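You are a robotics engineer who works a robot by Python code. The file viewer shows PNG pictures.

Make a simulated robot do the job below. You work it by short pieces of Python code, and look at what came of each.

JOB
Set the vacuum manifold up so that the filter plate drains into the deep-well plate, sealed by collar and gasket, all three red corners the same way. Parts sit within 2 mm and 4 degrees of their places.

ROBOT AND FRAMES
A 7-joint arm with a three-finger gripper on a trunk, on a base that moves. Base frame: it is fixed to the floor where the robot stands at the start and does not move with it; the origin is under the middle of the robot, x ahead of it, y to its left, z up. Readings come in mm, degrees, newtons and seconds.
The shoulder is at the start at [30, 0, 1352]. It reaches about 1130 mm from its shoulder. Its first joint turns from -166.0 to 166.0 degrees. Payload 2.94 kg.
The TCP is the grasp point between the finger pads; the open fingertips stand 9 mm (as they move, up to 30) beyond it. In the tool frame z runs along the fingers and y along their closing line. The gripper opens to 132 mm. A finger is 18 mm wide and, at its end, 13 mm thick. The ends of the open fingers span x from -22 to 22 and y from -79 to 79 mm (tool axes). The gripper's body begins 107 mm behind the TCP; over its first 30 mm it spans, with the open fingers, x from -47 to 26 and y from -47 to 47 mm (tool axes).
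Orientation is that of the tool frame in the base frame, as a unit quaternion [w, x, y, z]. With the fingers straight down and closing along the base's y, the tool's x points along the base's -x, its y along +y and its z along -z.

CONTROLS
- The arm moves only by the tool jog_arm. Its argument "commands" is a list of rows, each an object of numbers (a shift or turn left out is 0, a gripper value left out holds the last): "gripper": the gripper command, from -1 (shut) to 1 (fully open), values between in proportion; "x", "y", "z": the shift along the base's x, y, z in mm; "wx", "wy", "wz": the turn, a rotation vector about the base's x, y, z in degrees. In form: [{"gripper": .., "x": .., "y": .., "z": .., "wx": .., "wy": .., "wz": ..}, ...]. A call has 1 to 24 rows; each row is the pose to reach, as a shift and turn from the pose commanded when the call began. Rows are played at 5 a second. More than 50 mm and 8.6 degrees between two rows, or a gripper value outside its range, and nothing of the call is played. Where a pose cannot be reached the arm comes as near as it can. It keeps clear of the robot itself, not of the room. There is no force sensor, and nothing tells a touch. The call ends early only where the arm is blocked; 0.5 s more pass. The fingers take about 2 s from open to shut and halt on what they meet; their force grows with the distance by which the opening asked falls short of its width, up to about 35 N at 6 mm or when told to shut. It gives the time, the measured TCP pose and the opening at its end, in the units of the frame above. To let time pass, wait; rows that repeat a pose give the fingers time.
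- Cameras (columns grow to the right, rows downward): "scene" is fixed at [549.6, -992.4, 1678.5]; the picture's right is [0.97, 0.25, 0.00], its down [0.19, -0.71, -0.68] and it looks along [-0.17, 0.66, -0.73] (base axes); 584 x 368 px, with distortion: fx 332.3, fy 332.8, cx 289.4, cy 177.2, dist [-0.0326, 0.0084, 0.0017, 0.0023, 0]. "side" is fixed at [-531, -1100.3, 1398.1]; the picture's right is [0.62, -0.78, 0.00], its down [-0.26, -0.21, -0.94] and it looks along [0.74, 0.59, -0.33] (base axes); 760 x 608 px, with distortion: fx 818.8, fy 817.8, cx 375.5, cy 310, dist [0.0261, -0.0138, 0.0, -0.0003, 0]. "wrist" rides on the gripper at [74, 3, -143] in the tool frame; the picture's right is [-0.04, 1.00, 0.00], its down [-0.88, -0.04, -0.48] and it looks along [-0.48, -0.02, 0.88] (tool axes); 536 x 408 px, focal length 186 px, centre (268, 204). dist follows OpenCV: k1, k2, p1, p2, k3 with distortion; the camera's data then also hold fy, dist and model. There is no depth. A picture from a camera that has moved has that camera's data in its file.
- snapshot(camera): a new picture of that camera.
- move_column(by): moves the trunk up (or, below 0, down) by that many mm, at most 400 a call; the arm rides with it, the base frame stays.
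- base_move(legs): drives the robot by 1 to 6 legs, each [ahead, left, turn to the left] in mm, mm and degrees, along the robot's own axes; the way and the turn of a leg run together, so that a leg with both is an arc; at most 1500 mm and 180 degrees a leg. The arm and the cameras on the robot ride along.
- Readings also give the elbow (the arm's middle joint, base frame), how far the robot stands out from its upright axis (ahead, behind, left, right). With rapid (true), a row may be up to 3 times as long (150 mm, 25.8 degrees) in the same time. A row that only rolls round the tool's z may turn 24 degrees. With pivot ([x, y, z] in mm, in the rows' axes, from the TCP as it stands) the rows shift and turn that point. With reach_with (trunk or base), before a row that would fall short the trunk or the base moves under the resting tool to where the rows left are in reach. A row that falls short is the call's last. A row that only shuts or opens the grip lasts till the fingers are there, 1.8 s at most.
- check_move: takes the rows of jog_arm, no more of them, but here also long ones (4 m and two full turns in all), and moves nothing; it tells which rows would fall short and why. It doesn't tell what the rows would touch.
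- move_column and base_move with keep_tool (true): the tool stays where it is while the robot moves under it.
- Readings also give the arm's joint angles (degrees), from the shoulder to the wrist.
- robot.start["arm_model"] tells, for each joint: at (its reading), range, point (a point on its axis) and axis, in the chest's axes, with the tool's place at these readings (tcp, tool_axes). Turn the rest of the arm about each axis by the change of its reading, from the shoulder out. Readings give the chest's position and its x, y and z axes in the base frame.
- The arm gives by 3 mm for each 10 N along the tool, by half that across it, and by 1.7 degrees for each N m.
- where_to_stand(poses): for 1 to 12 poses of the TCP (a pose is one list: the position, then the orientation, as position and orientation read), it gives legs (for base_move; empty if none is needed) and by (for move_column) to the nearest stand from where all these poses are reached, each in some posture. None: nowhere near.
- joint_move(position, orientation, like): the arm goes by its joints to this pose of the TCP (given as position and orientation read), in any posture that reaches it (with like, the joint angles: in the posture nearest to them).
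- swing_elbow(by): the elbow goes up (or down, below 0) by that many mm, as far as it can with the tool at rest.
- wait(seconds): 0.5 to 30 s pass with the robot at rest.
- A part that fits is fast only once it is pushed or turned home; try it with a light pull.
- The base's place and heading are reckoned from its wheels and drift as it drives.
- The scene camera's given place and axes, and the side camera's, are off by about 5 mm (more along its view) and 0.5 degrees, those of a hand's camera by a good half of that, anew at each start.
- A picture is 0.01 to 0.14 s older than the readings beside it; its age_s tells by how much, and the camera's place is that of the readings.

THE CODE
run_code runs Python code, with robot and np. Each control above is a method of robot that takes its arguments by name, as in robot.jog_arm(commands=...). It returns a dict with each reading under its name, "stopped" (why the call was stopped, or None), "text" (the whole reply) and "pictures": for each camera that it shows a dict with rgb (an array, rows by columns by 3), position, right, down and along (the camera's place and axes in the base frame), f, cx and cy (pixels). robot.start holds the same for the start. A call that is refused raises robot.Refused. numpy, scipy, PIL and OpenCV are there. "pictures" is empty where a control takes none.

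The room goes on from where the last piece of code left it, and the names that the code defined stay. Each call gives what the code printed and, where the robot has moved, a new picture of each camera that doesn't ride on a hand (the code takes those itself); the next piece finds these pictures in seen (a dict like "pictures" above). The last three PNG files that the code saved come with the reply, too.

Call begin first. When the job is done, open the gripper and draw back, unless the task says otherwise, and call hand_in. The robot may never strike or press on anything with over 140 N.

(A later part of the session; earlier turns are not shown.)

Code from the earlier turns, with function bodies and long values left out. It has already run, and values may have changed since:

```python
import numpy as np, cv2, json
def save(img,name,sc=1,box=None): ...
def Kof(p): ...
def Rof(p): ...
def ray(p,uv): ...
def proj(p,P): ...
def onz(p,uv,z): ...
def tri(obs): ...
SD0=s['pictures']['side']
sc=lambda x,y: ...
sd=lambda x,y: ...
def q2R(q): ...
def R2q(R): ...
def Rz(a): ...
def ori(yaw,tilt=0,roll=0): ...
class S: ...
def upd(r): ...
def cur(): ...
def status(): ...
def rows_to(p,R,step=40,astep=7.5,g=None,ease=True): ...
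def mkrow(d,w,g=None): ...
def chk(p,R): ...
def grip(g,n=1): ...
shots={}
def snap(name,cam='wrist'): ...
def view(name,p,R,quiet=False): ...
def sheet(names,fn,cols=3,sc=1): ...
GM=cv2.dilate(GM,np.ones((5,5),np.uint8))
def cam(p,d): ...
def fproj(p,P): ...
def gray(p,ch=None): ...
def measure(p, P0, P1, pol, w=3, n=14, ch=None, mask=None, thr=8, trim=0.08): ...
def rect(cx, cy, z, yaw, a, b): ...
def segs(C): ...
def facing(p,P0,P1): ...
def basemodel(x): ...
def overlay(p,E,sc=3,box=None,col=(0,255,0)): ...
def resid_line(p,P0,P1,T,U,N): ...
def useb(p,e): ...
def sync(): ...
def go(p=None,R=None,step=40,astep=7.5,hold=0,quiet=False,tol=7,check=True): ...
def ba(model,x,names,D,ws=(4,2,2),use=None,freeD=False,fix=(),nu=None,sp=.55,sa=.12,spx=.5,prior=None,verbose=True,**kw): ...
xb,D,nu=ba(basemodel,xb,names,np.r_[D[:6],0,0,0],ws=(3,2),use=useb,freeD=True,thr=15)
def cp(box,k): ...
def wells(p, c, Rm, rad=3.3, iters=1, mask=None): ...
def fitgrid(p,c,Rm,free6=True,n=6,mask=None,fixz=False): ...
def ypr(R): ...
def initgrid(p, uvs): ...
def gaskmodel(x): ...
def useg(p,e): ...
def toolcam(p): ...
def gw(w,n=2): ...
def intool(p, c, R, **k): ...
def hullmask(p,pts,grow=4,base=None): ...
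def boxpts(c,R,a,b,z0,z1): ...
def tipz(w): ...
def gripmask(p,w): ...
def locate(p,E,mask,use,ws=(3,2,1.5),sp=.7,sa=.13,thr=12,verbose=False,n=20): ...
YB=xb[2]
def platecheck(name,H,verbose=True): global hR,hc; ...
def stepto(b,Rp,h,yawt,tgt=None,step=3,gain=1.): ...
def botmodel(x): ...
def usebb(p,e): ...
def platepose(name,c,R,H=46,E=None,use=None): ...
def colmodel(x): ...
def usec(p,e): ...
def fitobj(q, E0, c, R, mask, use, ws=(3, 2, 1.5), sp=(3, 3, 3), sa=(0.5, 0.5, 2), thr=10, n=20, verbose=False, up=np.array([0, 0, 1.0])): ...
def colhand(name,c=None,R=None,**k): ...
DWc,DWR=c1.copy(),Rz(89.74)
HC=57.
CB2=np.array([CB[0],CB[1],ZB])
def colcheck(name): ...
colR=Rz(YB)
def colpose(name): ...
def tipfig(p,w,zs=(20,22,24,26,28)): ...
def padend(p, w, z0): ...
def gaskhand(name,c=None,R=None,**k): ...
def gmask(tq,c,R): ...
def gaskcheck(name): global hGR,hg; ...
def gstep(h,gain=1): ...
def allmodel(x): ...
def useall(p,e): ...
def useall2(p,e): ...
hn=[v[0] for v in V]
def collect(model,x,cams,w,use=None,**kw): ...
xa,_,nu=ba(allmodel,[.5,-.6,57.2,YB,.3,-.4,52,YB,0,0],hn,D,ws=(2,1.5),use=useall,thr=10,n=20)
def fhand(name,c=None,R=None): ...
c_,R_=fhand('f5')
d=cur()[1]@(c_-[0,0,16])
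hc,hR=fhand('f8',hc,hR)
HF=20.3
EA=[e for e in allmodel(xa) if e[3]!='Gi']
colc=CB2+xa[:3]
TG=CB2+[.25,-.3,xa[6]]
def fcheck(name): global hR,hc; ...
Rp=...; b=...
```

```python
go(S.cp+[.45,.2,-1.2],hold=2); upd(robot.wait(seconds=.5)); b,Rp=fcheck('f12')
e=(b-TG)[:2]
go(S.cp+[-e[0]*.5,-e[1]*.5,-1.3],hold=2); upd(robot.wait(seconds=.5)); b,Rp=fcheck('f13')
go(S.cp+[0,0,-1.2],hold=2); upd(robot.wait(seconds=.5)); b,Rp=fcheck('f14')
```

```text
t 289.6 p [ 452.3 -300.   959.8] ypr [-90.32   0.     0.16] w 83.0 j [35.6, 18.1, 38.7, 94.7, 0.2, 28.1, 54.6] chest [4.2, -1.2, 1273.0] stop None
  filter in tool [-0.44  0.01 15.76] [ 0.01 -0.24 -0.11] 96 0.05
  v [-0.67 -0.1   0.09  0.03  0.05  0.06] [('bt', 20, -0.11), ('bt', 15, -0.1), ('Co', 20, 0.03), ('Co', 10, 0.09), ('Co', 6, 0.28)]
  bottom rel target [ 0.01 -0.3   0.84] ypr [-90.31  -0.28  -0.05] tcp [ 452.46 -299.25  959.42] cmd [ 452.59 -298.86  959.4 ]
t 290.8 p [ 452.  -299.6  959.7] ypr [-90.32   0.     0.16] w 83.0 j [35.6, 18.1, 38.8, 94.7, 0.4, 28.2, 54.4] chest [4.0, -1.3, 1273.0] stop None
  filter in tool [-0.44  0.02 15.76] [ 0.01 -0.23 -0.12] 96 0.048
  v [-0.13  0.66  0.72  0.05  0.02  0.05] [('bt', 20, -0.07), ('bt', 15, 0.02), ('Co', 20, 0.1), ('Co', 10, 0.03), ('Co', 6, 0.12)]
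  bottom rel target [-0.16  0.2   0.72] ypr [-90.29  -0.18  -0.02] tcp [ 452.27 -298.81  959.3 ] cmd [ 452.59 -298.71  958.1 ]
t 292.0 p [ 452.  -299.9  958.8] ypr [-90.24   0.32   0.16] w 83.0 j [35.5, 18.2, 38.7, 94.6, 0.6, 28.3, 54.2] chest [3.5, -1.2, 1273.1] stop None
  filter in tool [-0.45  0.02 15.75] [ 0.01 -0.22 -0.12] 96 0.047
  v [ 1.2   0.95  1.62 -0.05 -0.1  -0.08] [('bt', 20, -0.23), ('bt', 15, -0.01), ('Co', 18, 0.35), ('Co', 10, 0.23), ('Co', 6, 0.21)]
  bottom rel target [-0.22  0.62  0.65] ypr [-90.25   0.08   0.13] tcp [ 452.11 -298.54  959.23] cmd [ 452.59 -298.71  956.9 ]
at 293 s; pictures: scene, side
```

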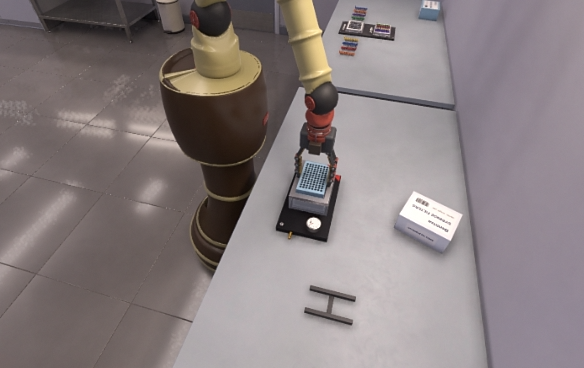

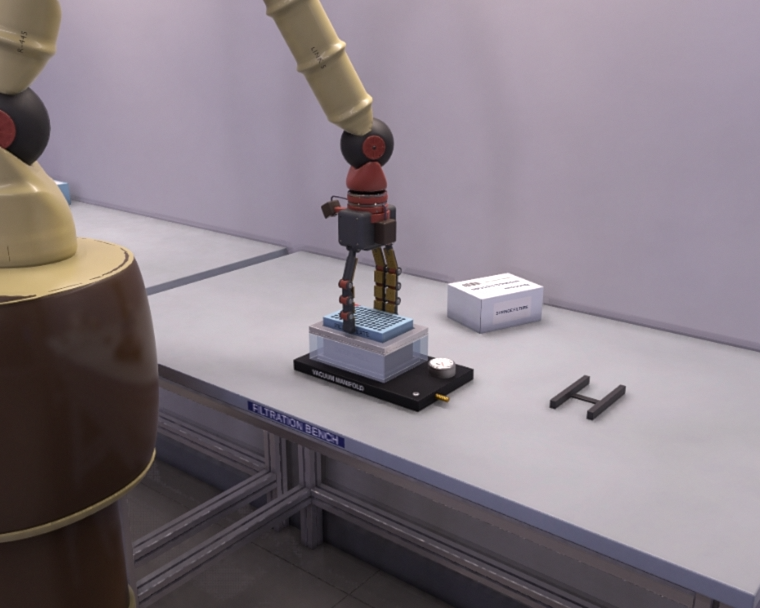

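```python
go(S.cp+[0,0,1.8],hold=2,quiet=True)
gw(86.5,1); gw(104,2)
go(S.cp+[0,0,35],step=8,quiet=True); grip(1,2)
V=[('k0',[452,-299,985],ori(-90.35)),('k1',[452,-299,995],ori(-180.35)),('k2',[452,-299,995],ori(-.35)),('k3',[452,-299,985],ori(89.65)),('k4',[452,-299,1025],ori(89.65))]
for n,p,R in V: view(n,p,R,True)
Ft=TG+[0,0,HF+.6]; out=[]
for n,_,_ in V:
    p=shots[n]; p0=cam(p,D)
    m=hullmask(p0,boxpts(Ft,Rz(-90.35),128,86,0,-HF),2,GM); p['mask']=m
    p['bmask']=hullmask(p0,boxpts(colc,colR,118,161,0,-HC),3,m)
    q,t,R=locate(p,EA,m,useall,ws=(2,1.5)); p['q']=q
    c,Rr,k,e=fitgrid(q,Ft,Rz(-90.35),True,mask=GM); print(n,c-CB2,ypr(Rr),k,round(e,3)); out.append(np.r_[c-CB2,ypr(Rr)])
print(np.mean(out,0))
sheet([overlay(shots[n]['q'],EA,3,(150,50,390,270)) for n in('k0','k1','k2','k3')],'a.png',2,1)
```

```text
t 294.2 p [ 450.5 -299.6  960.3] ypr [-90.32   0.24   0.08] w 86.7 j [35.6, 18.2, 38.8, 94.7, 0.5, 28.2, 54.4] chest [4.2, -1.2, 1273.0] stop None
t 295.4 p [ 452.8 -300.   958.2] ypr [-90.49   0.24  -0.08] w 103.7 j [35.6, 18.3, 38.7, 94.5, 0.5, 28.4, 54.5] chest [4.1, -1.1, 1273.0] stop None
t 298.0 p [ 452.2 -299.2  994.9] ypr [-90.49   0.32  -0.  ] w 131.9 j [35.6, 15.1, 37.1, 95.9, 0.5, 31.9, 54.5] chest [4.0, -0.9, 1273.0] stop None
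would fall short: row 5, 6, 7, 8, 9, 10, 11, 12, 13, 14, 15, 16, 17, 18, 19, 20, 21, 22, 23, 24 (row 5: joint 7 at its end (1 is at the shoulder); short by 1.0 mm and 10.0 degrees; another posture of the arm reaches the last pose; with reach_with the robot looks for a place from which the rows are in reach)
Traceback (most recent call last):
  File "code47", line 6, in <module>
    for n,p,R in V: view(n,p,R,True)
                    ~~~~^^^^^^^^^^^^
  File "code4", line 7, in view
    go(p,R,hold=1,quiet=True); upd(robot.wait(seconds=0.5))
    ~~^^^^^^^^^^^^^^^^^^^^^^^
  File "code9", line 9, in go
    if 'every row is in reach' not in t: print(t); raise RuntimeError('reach')
                                                   ^^^^^^^^^^^^^^^^^^^^^^^^^^^
RuntimeError: reach
at 303 s; pictures: scene, side
```

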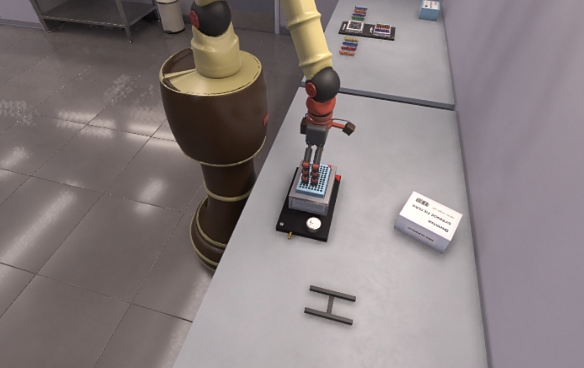

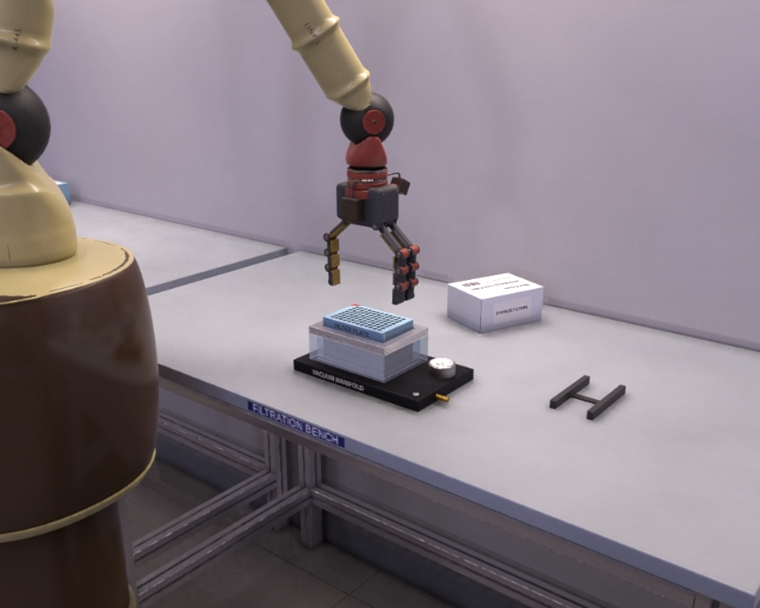

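```python
go([452,-299,995],ori(-90),quiet=True)
for n,p,R in V[2:]: view(n,p,R,True)
Ft=TG+[0,0,HF+.6]; out=[]
for n,_,_ in V:
    p=shots[n]; p0=cam(p,D)
    m=hullmask(p0,boxpts(Ft,Rz(-90.35),128,86,0,-HF),2,GM); p['mask']=m
    p['bmask']=hullmask(p0,boxpts(colc,colR,118,161,0,-HC),3,m)
    q,t,R=locate(p,EA,m,useall,ws=(2,1.5)); p['q']=q
    c,Rr,k,e=fitgrid(q,Ft,Rz(-90.35),True,mask=GM); print(n,c-CB2,ypr(Rr),k,round(e,3)); out.append(np.r_[c-CB2,ypr(Rr)])
print(np.mean(out,0))
sheet([overlay(shots[n]['q'],EA,3,(150,50,390,270)) for n in('k0','k1','k2','k3')],'a.png',2,1)
```

```text
k0 [-0.14  0.01 73.54] [-90.37   0.02  -0.03] 96 0.032
k1 [ 0.16  0.16 74.4 ] [-90.37  -0.02  -0.08] 96 0.033
k2 [-0.27 -0.08 73.85] [-90.39  -0.     0.1 ] 96 0.038
k3 [ 0.2  -0.44 73.31] [-90.39   0.02  -0.05] 96 0.028
k4 [-0.1  -0.42 73.22] [-90.38   0.2    0.06] 96 0.033
[ -0.03  -0.16  73.67 -90.38   0.04  -0.  ]
at 315 s; pictures: scene, side, a.png
```

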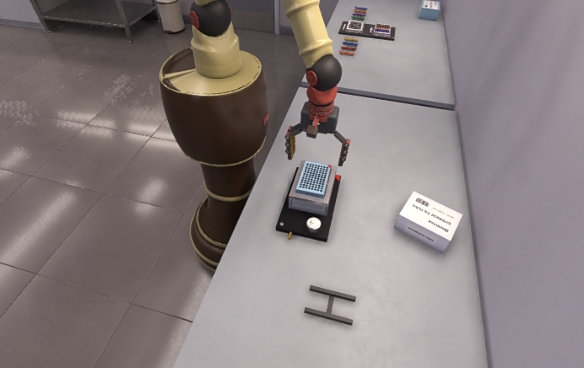

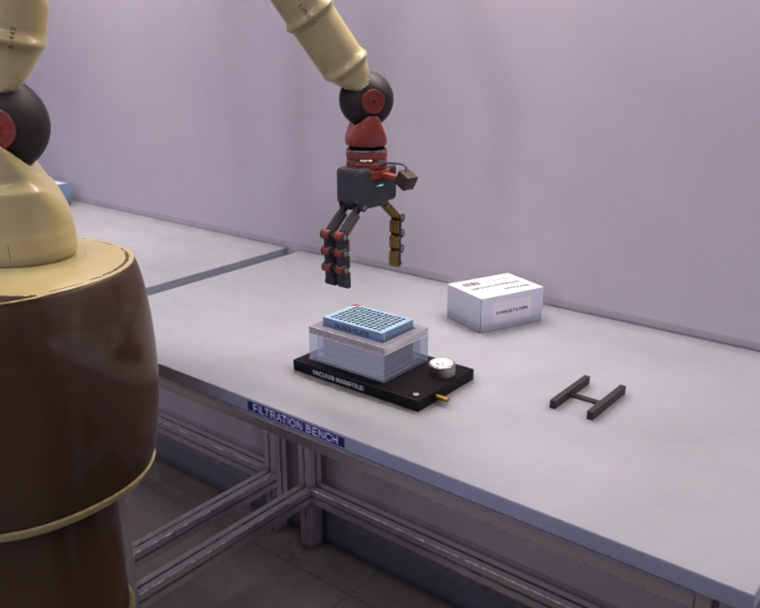

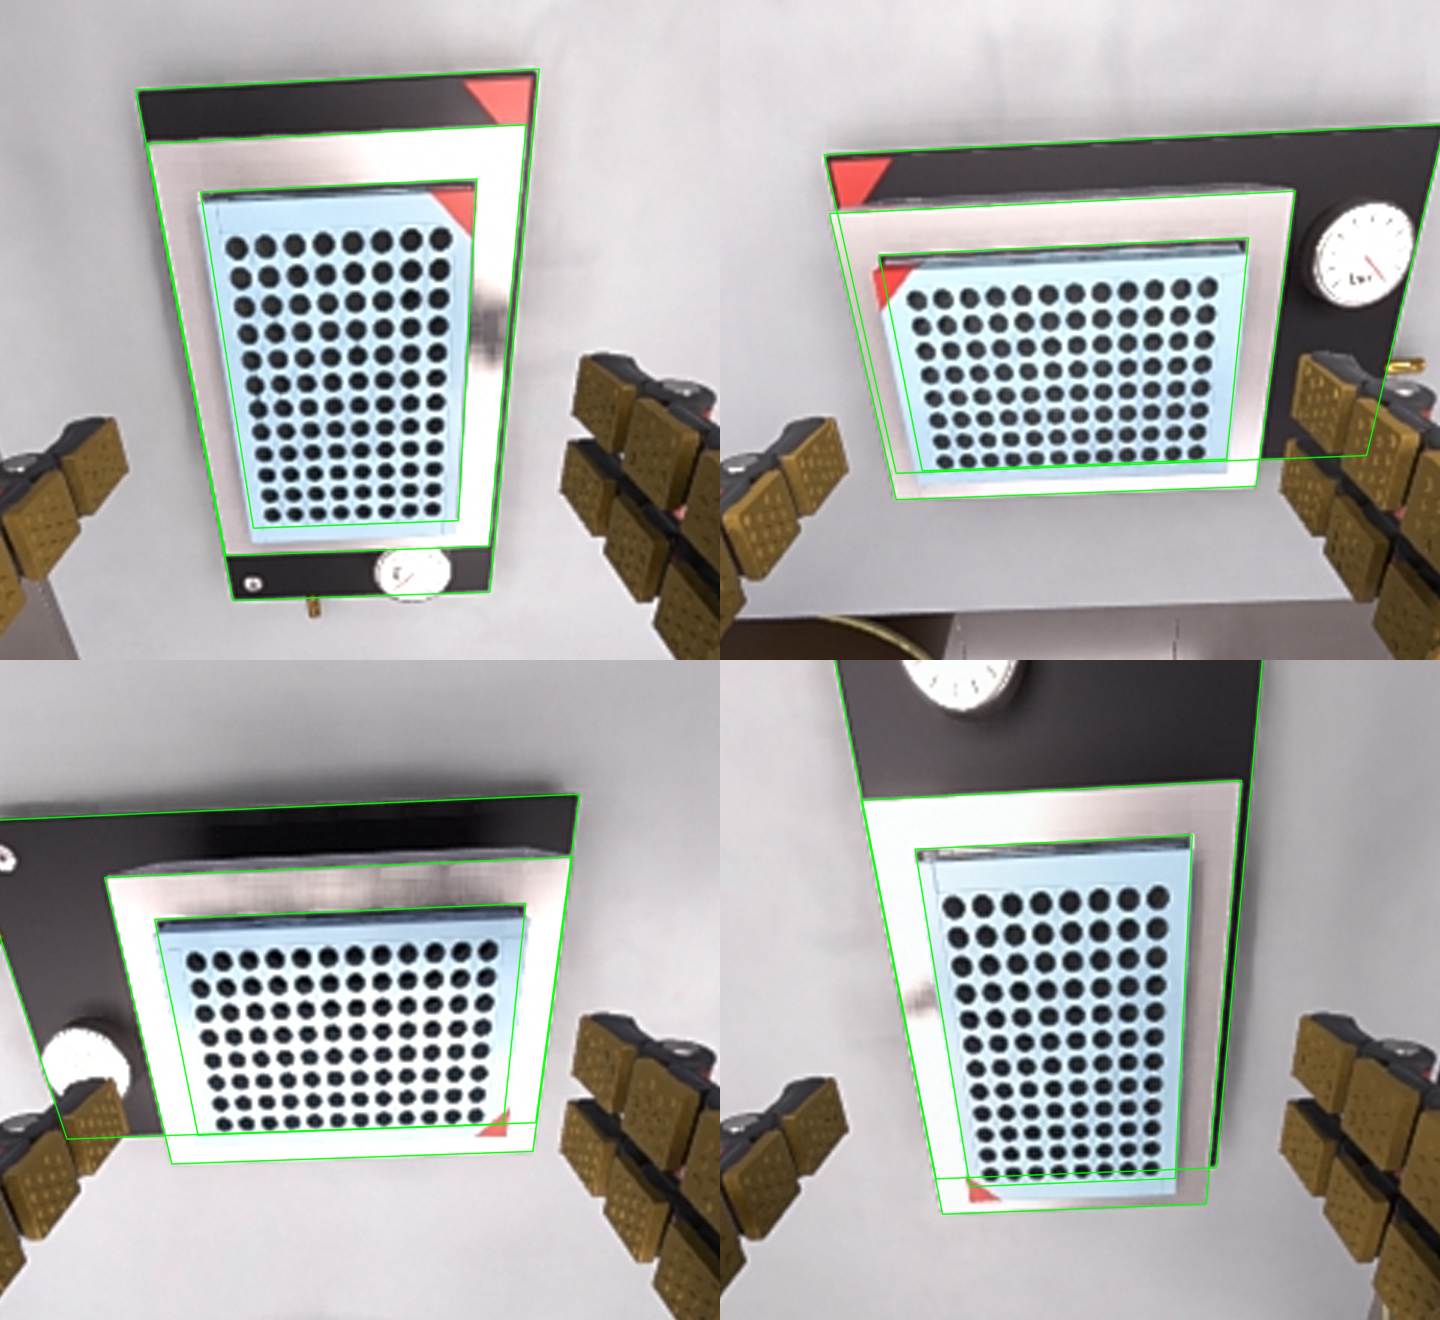

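```python
o=[]
for n in hn:
    p=shots[n]; q,t,R=locate(p,EA,GM,useall,ws=(2,1.5)); c,Rr,k,e=fitgrid(q,DWc,DWR,True,mask=GM); o.append(np.r_[c-CB2,ypr(Rr)])
print('deep-well under the collar',np.mean(o,0))
go([440,-320,1150],ori(45),quiet=True)
go([300,-470,1200],ori(0),hold=1)
upd(robot.wait(seconds=2))
a=snap('s','side')['rgb']; b_=SD0['rgb']
save(np.vstack([b_[260:440,280:660],a[260:440,280:660]]),'a.png',3.2)
```

```text
deep-well under the collar [-0.38  0.19 45.04 89.77  0.04 -0.12]
t 318.3 p [ 300.6 -470.  1201.7] ypr [-0.11 -0.11  0.23] w 131.9 j [60.4, 5.6, 25.6, 92.5, 0.4, 56.4, -60.5] chest [2.9, -2.7, 1273.5] stop None
at 320 s; pictures: scene, side, a.png
```

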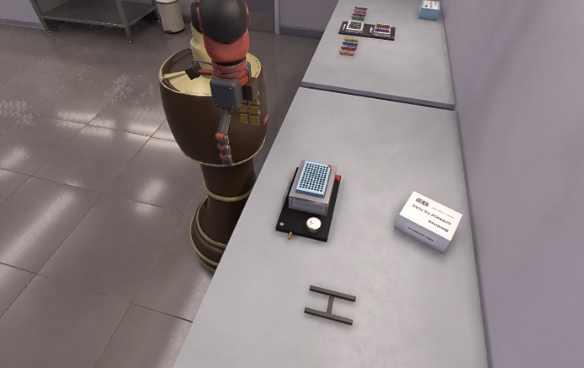

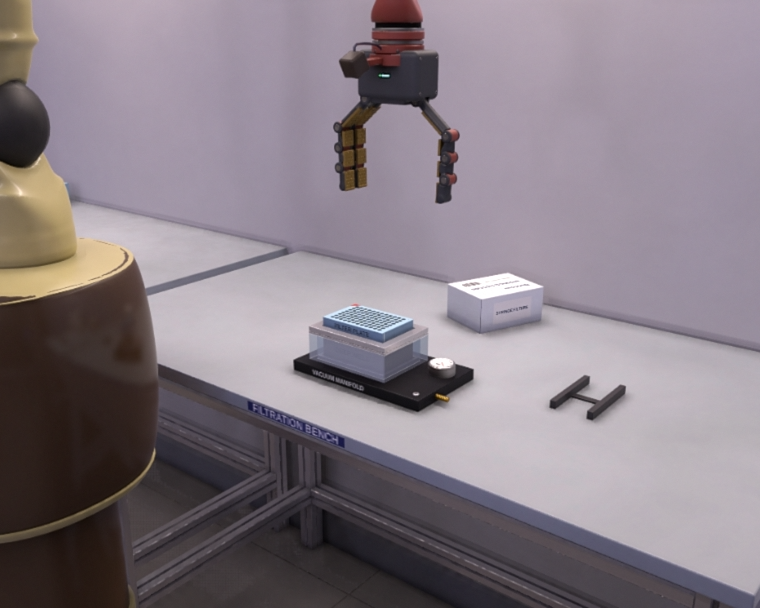

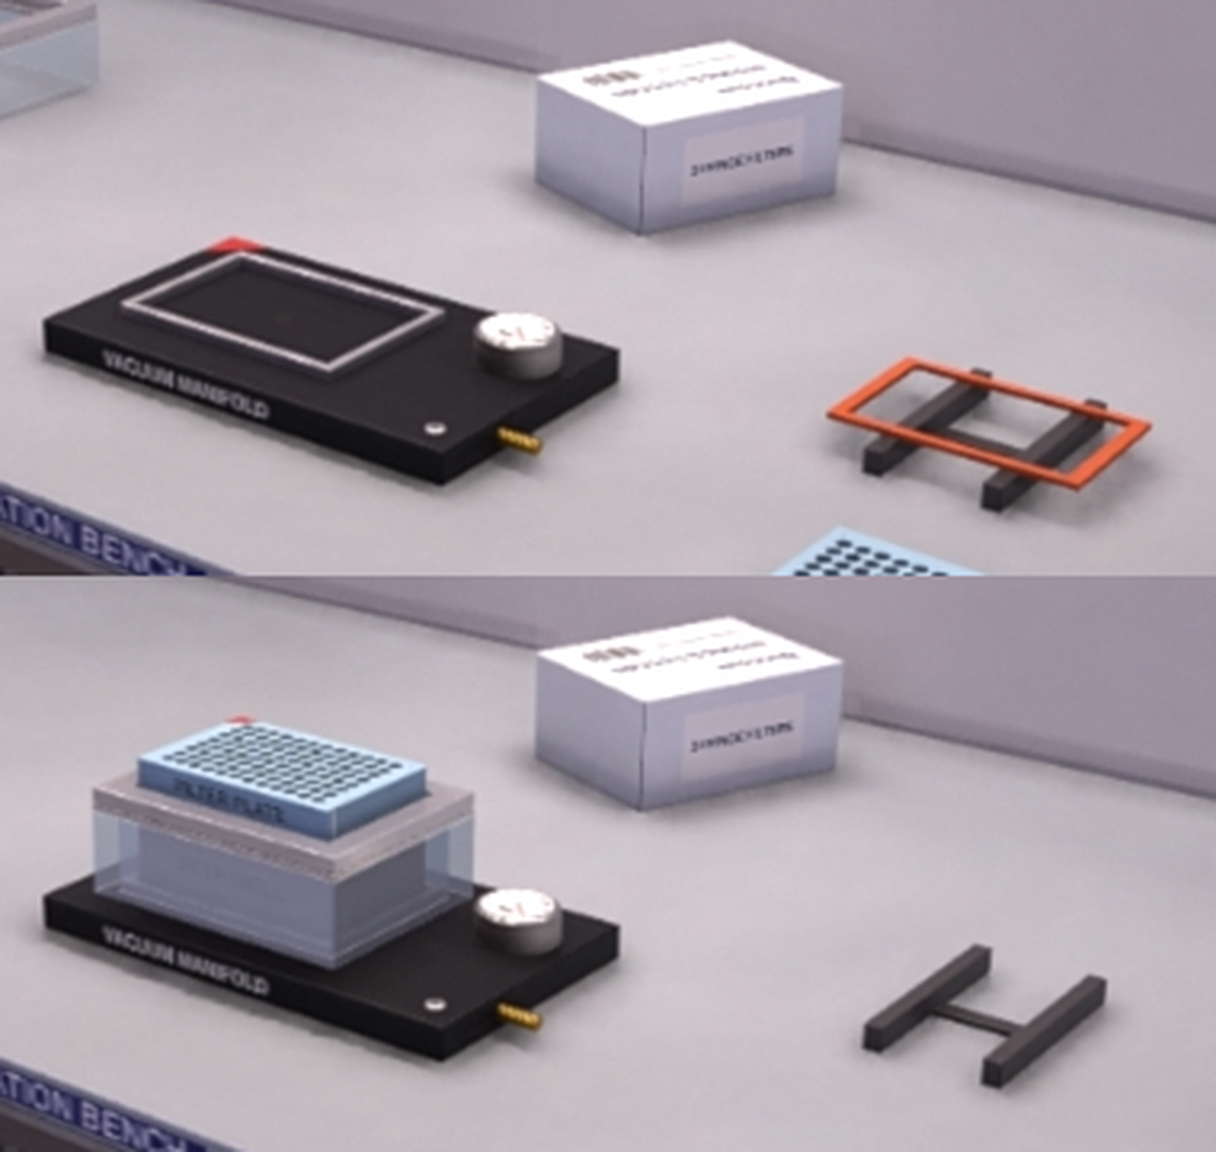

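Request:
hand_in()

```text
Handed in.
```

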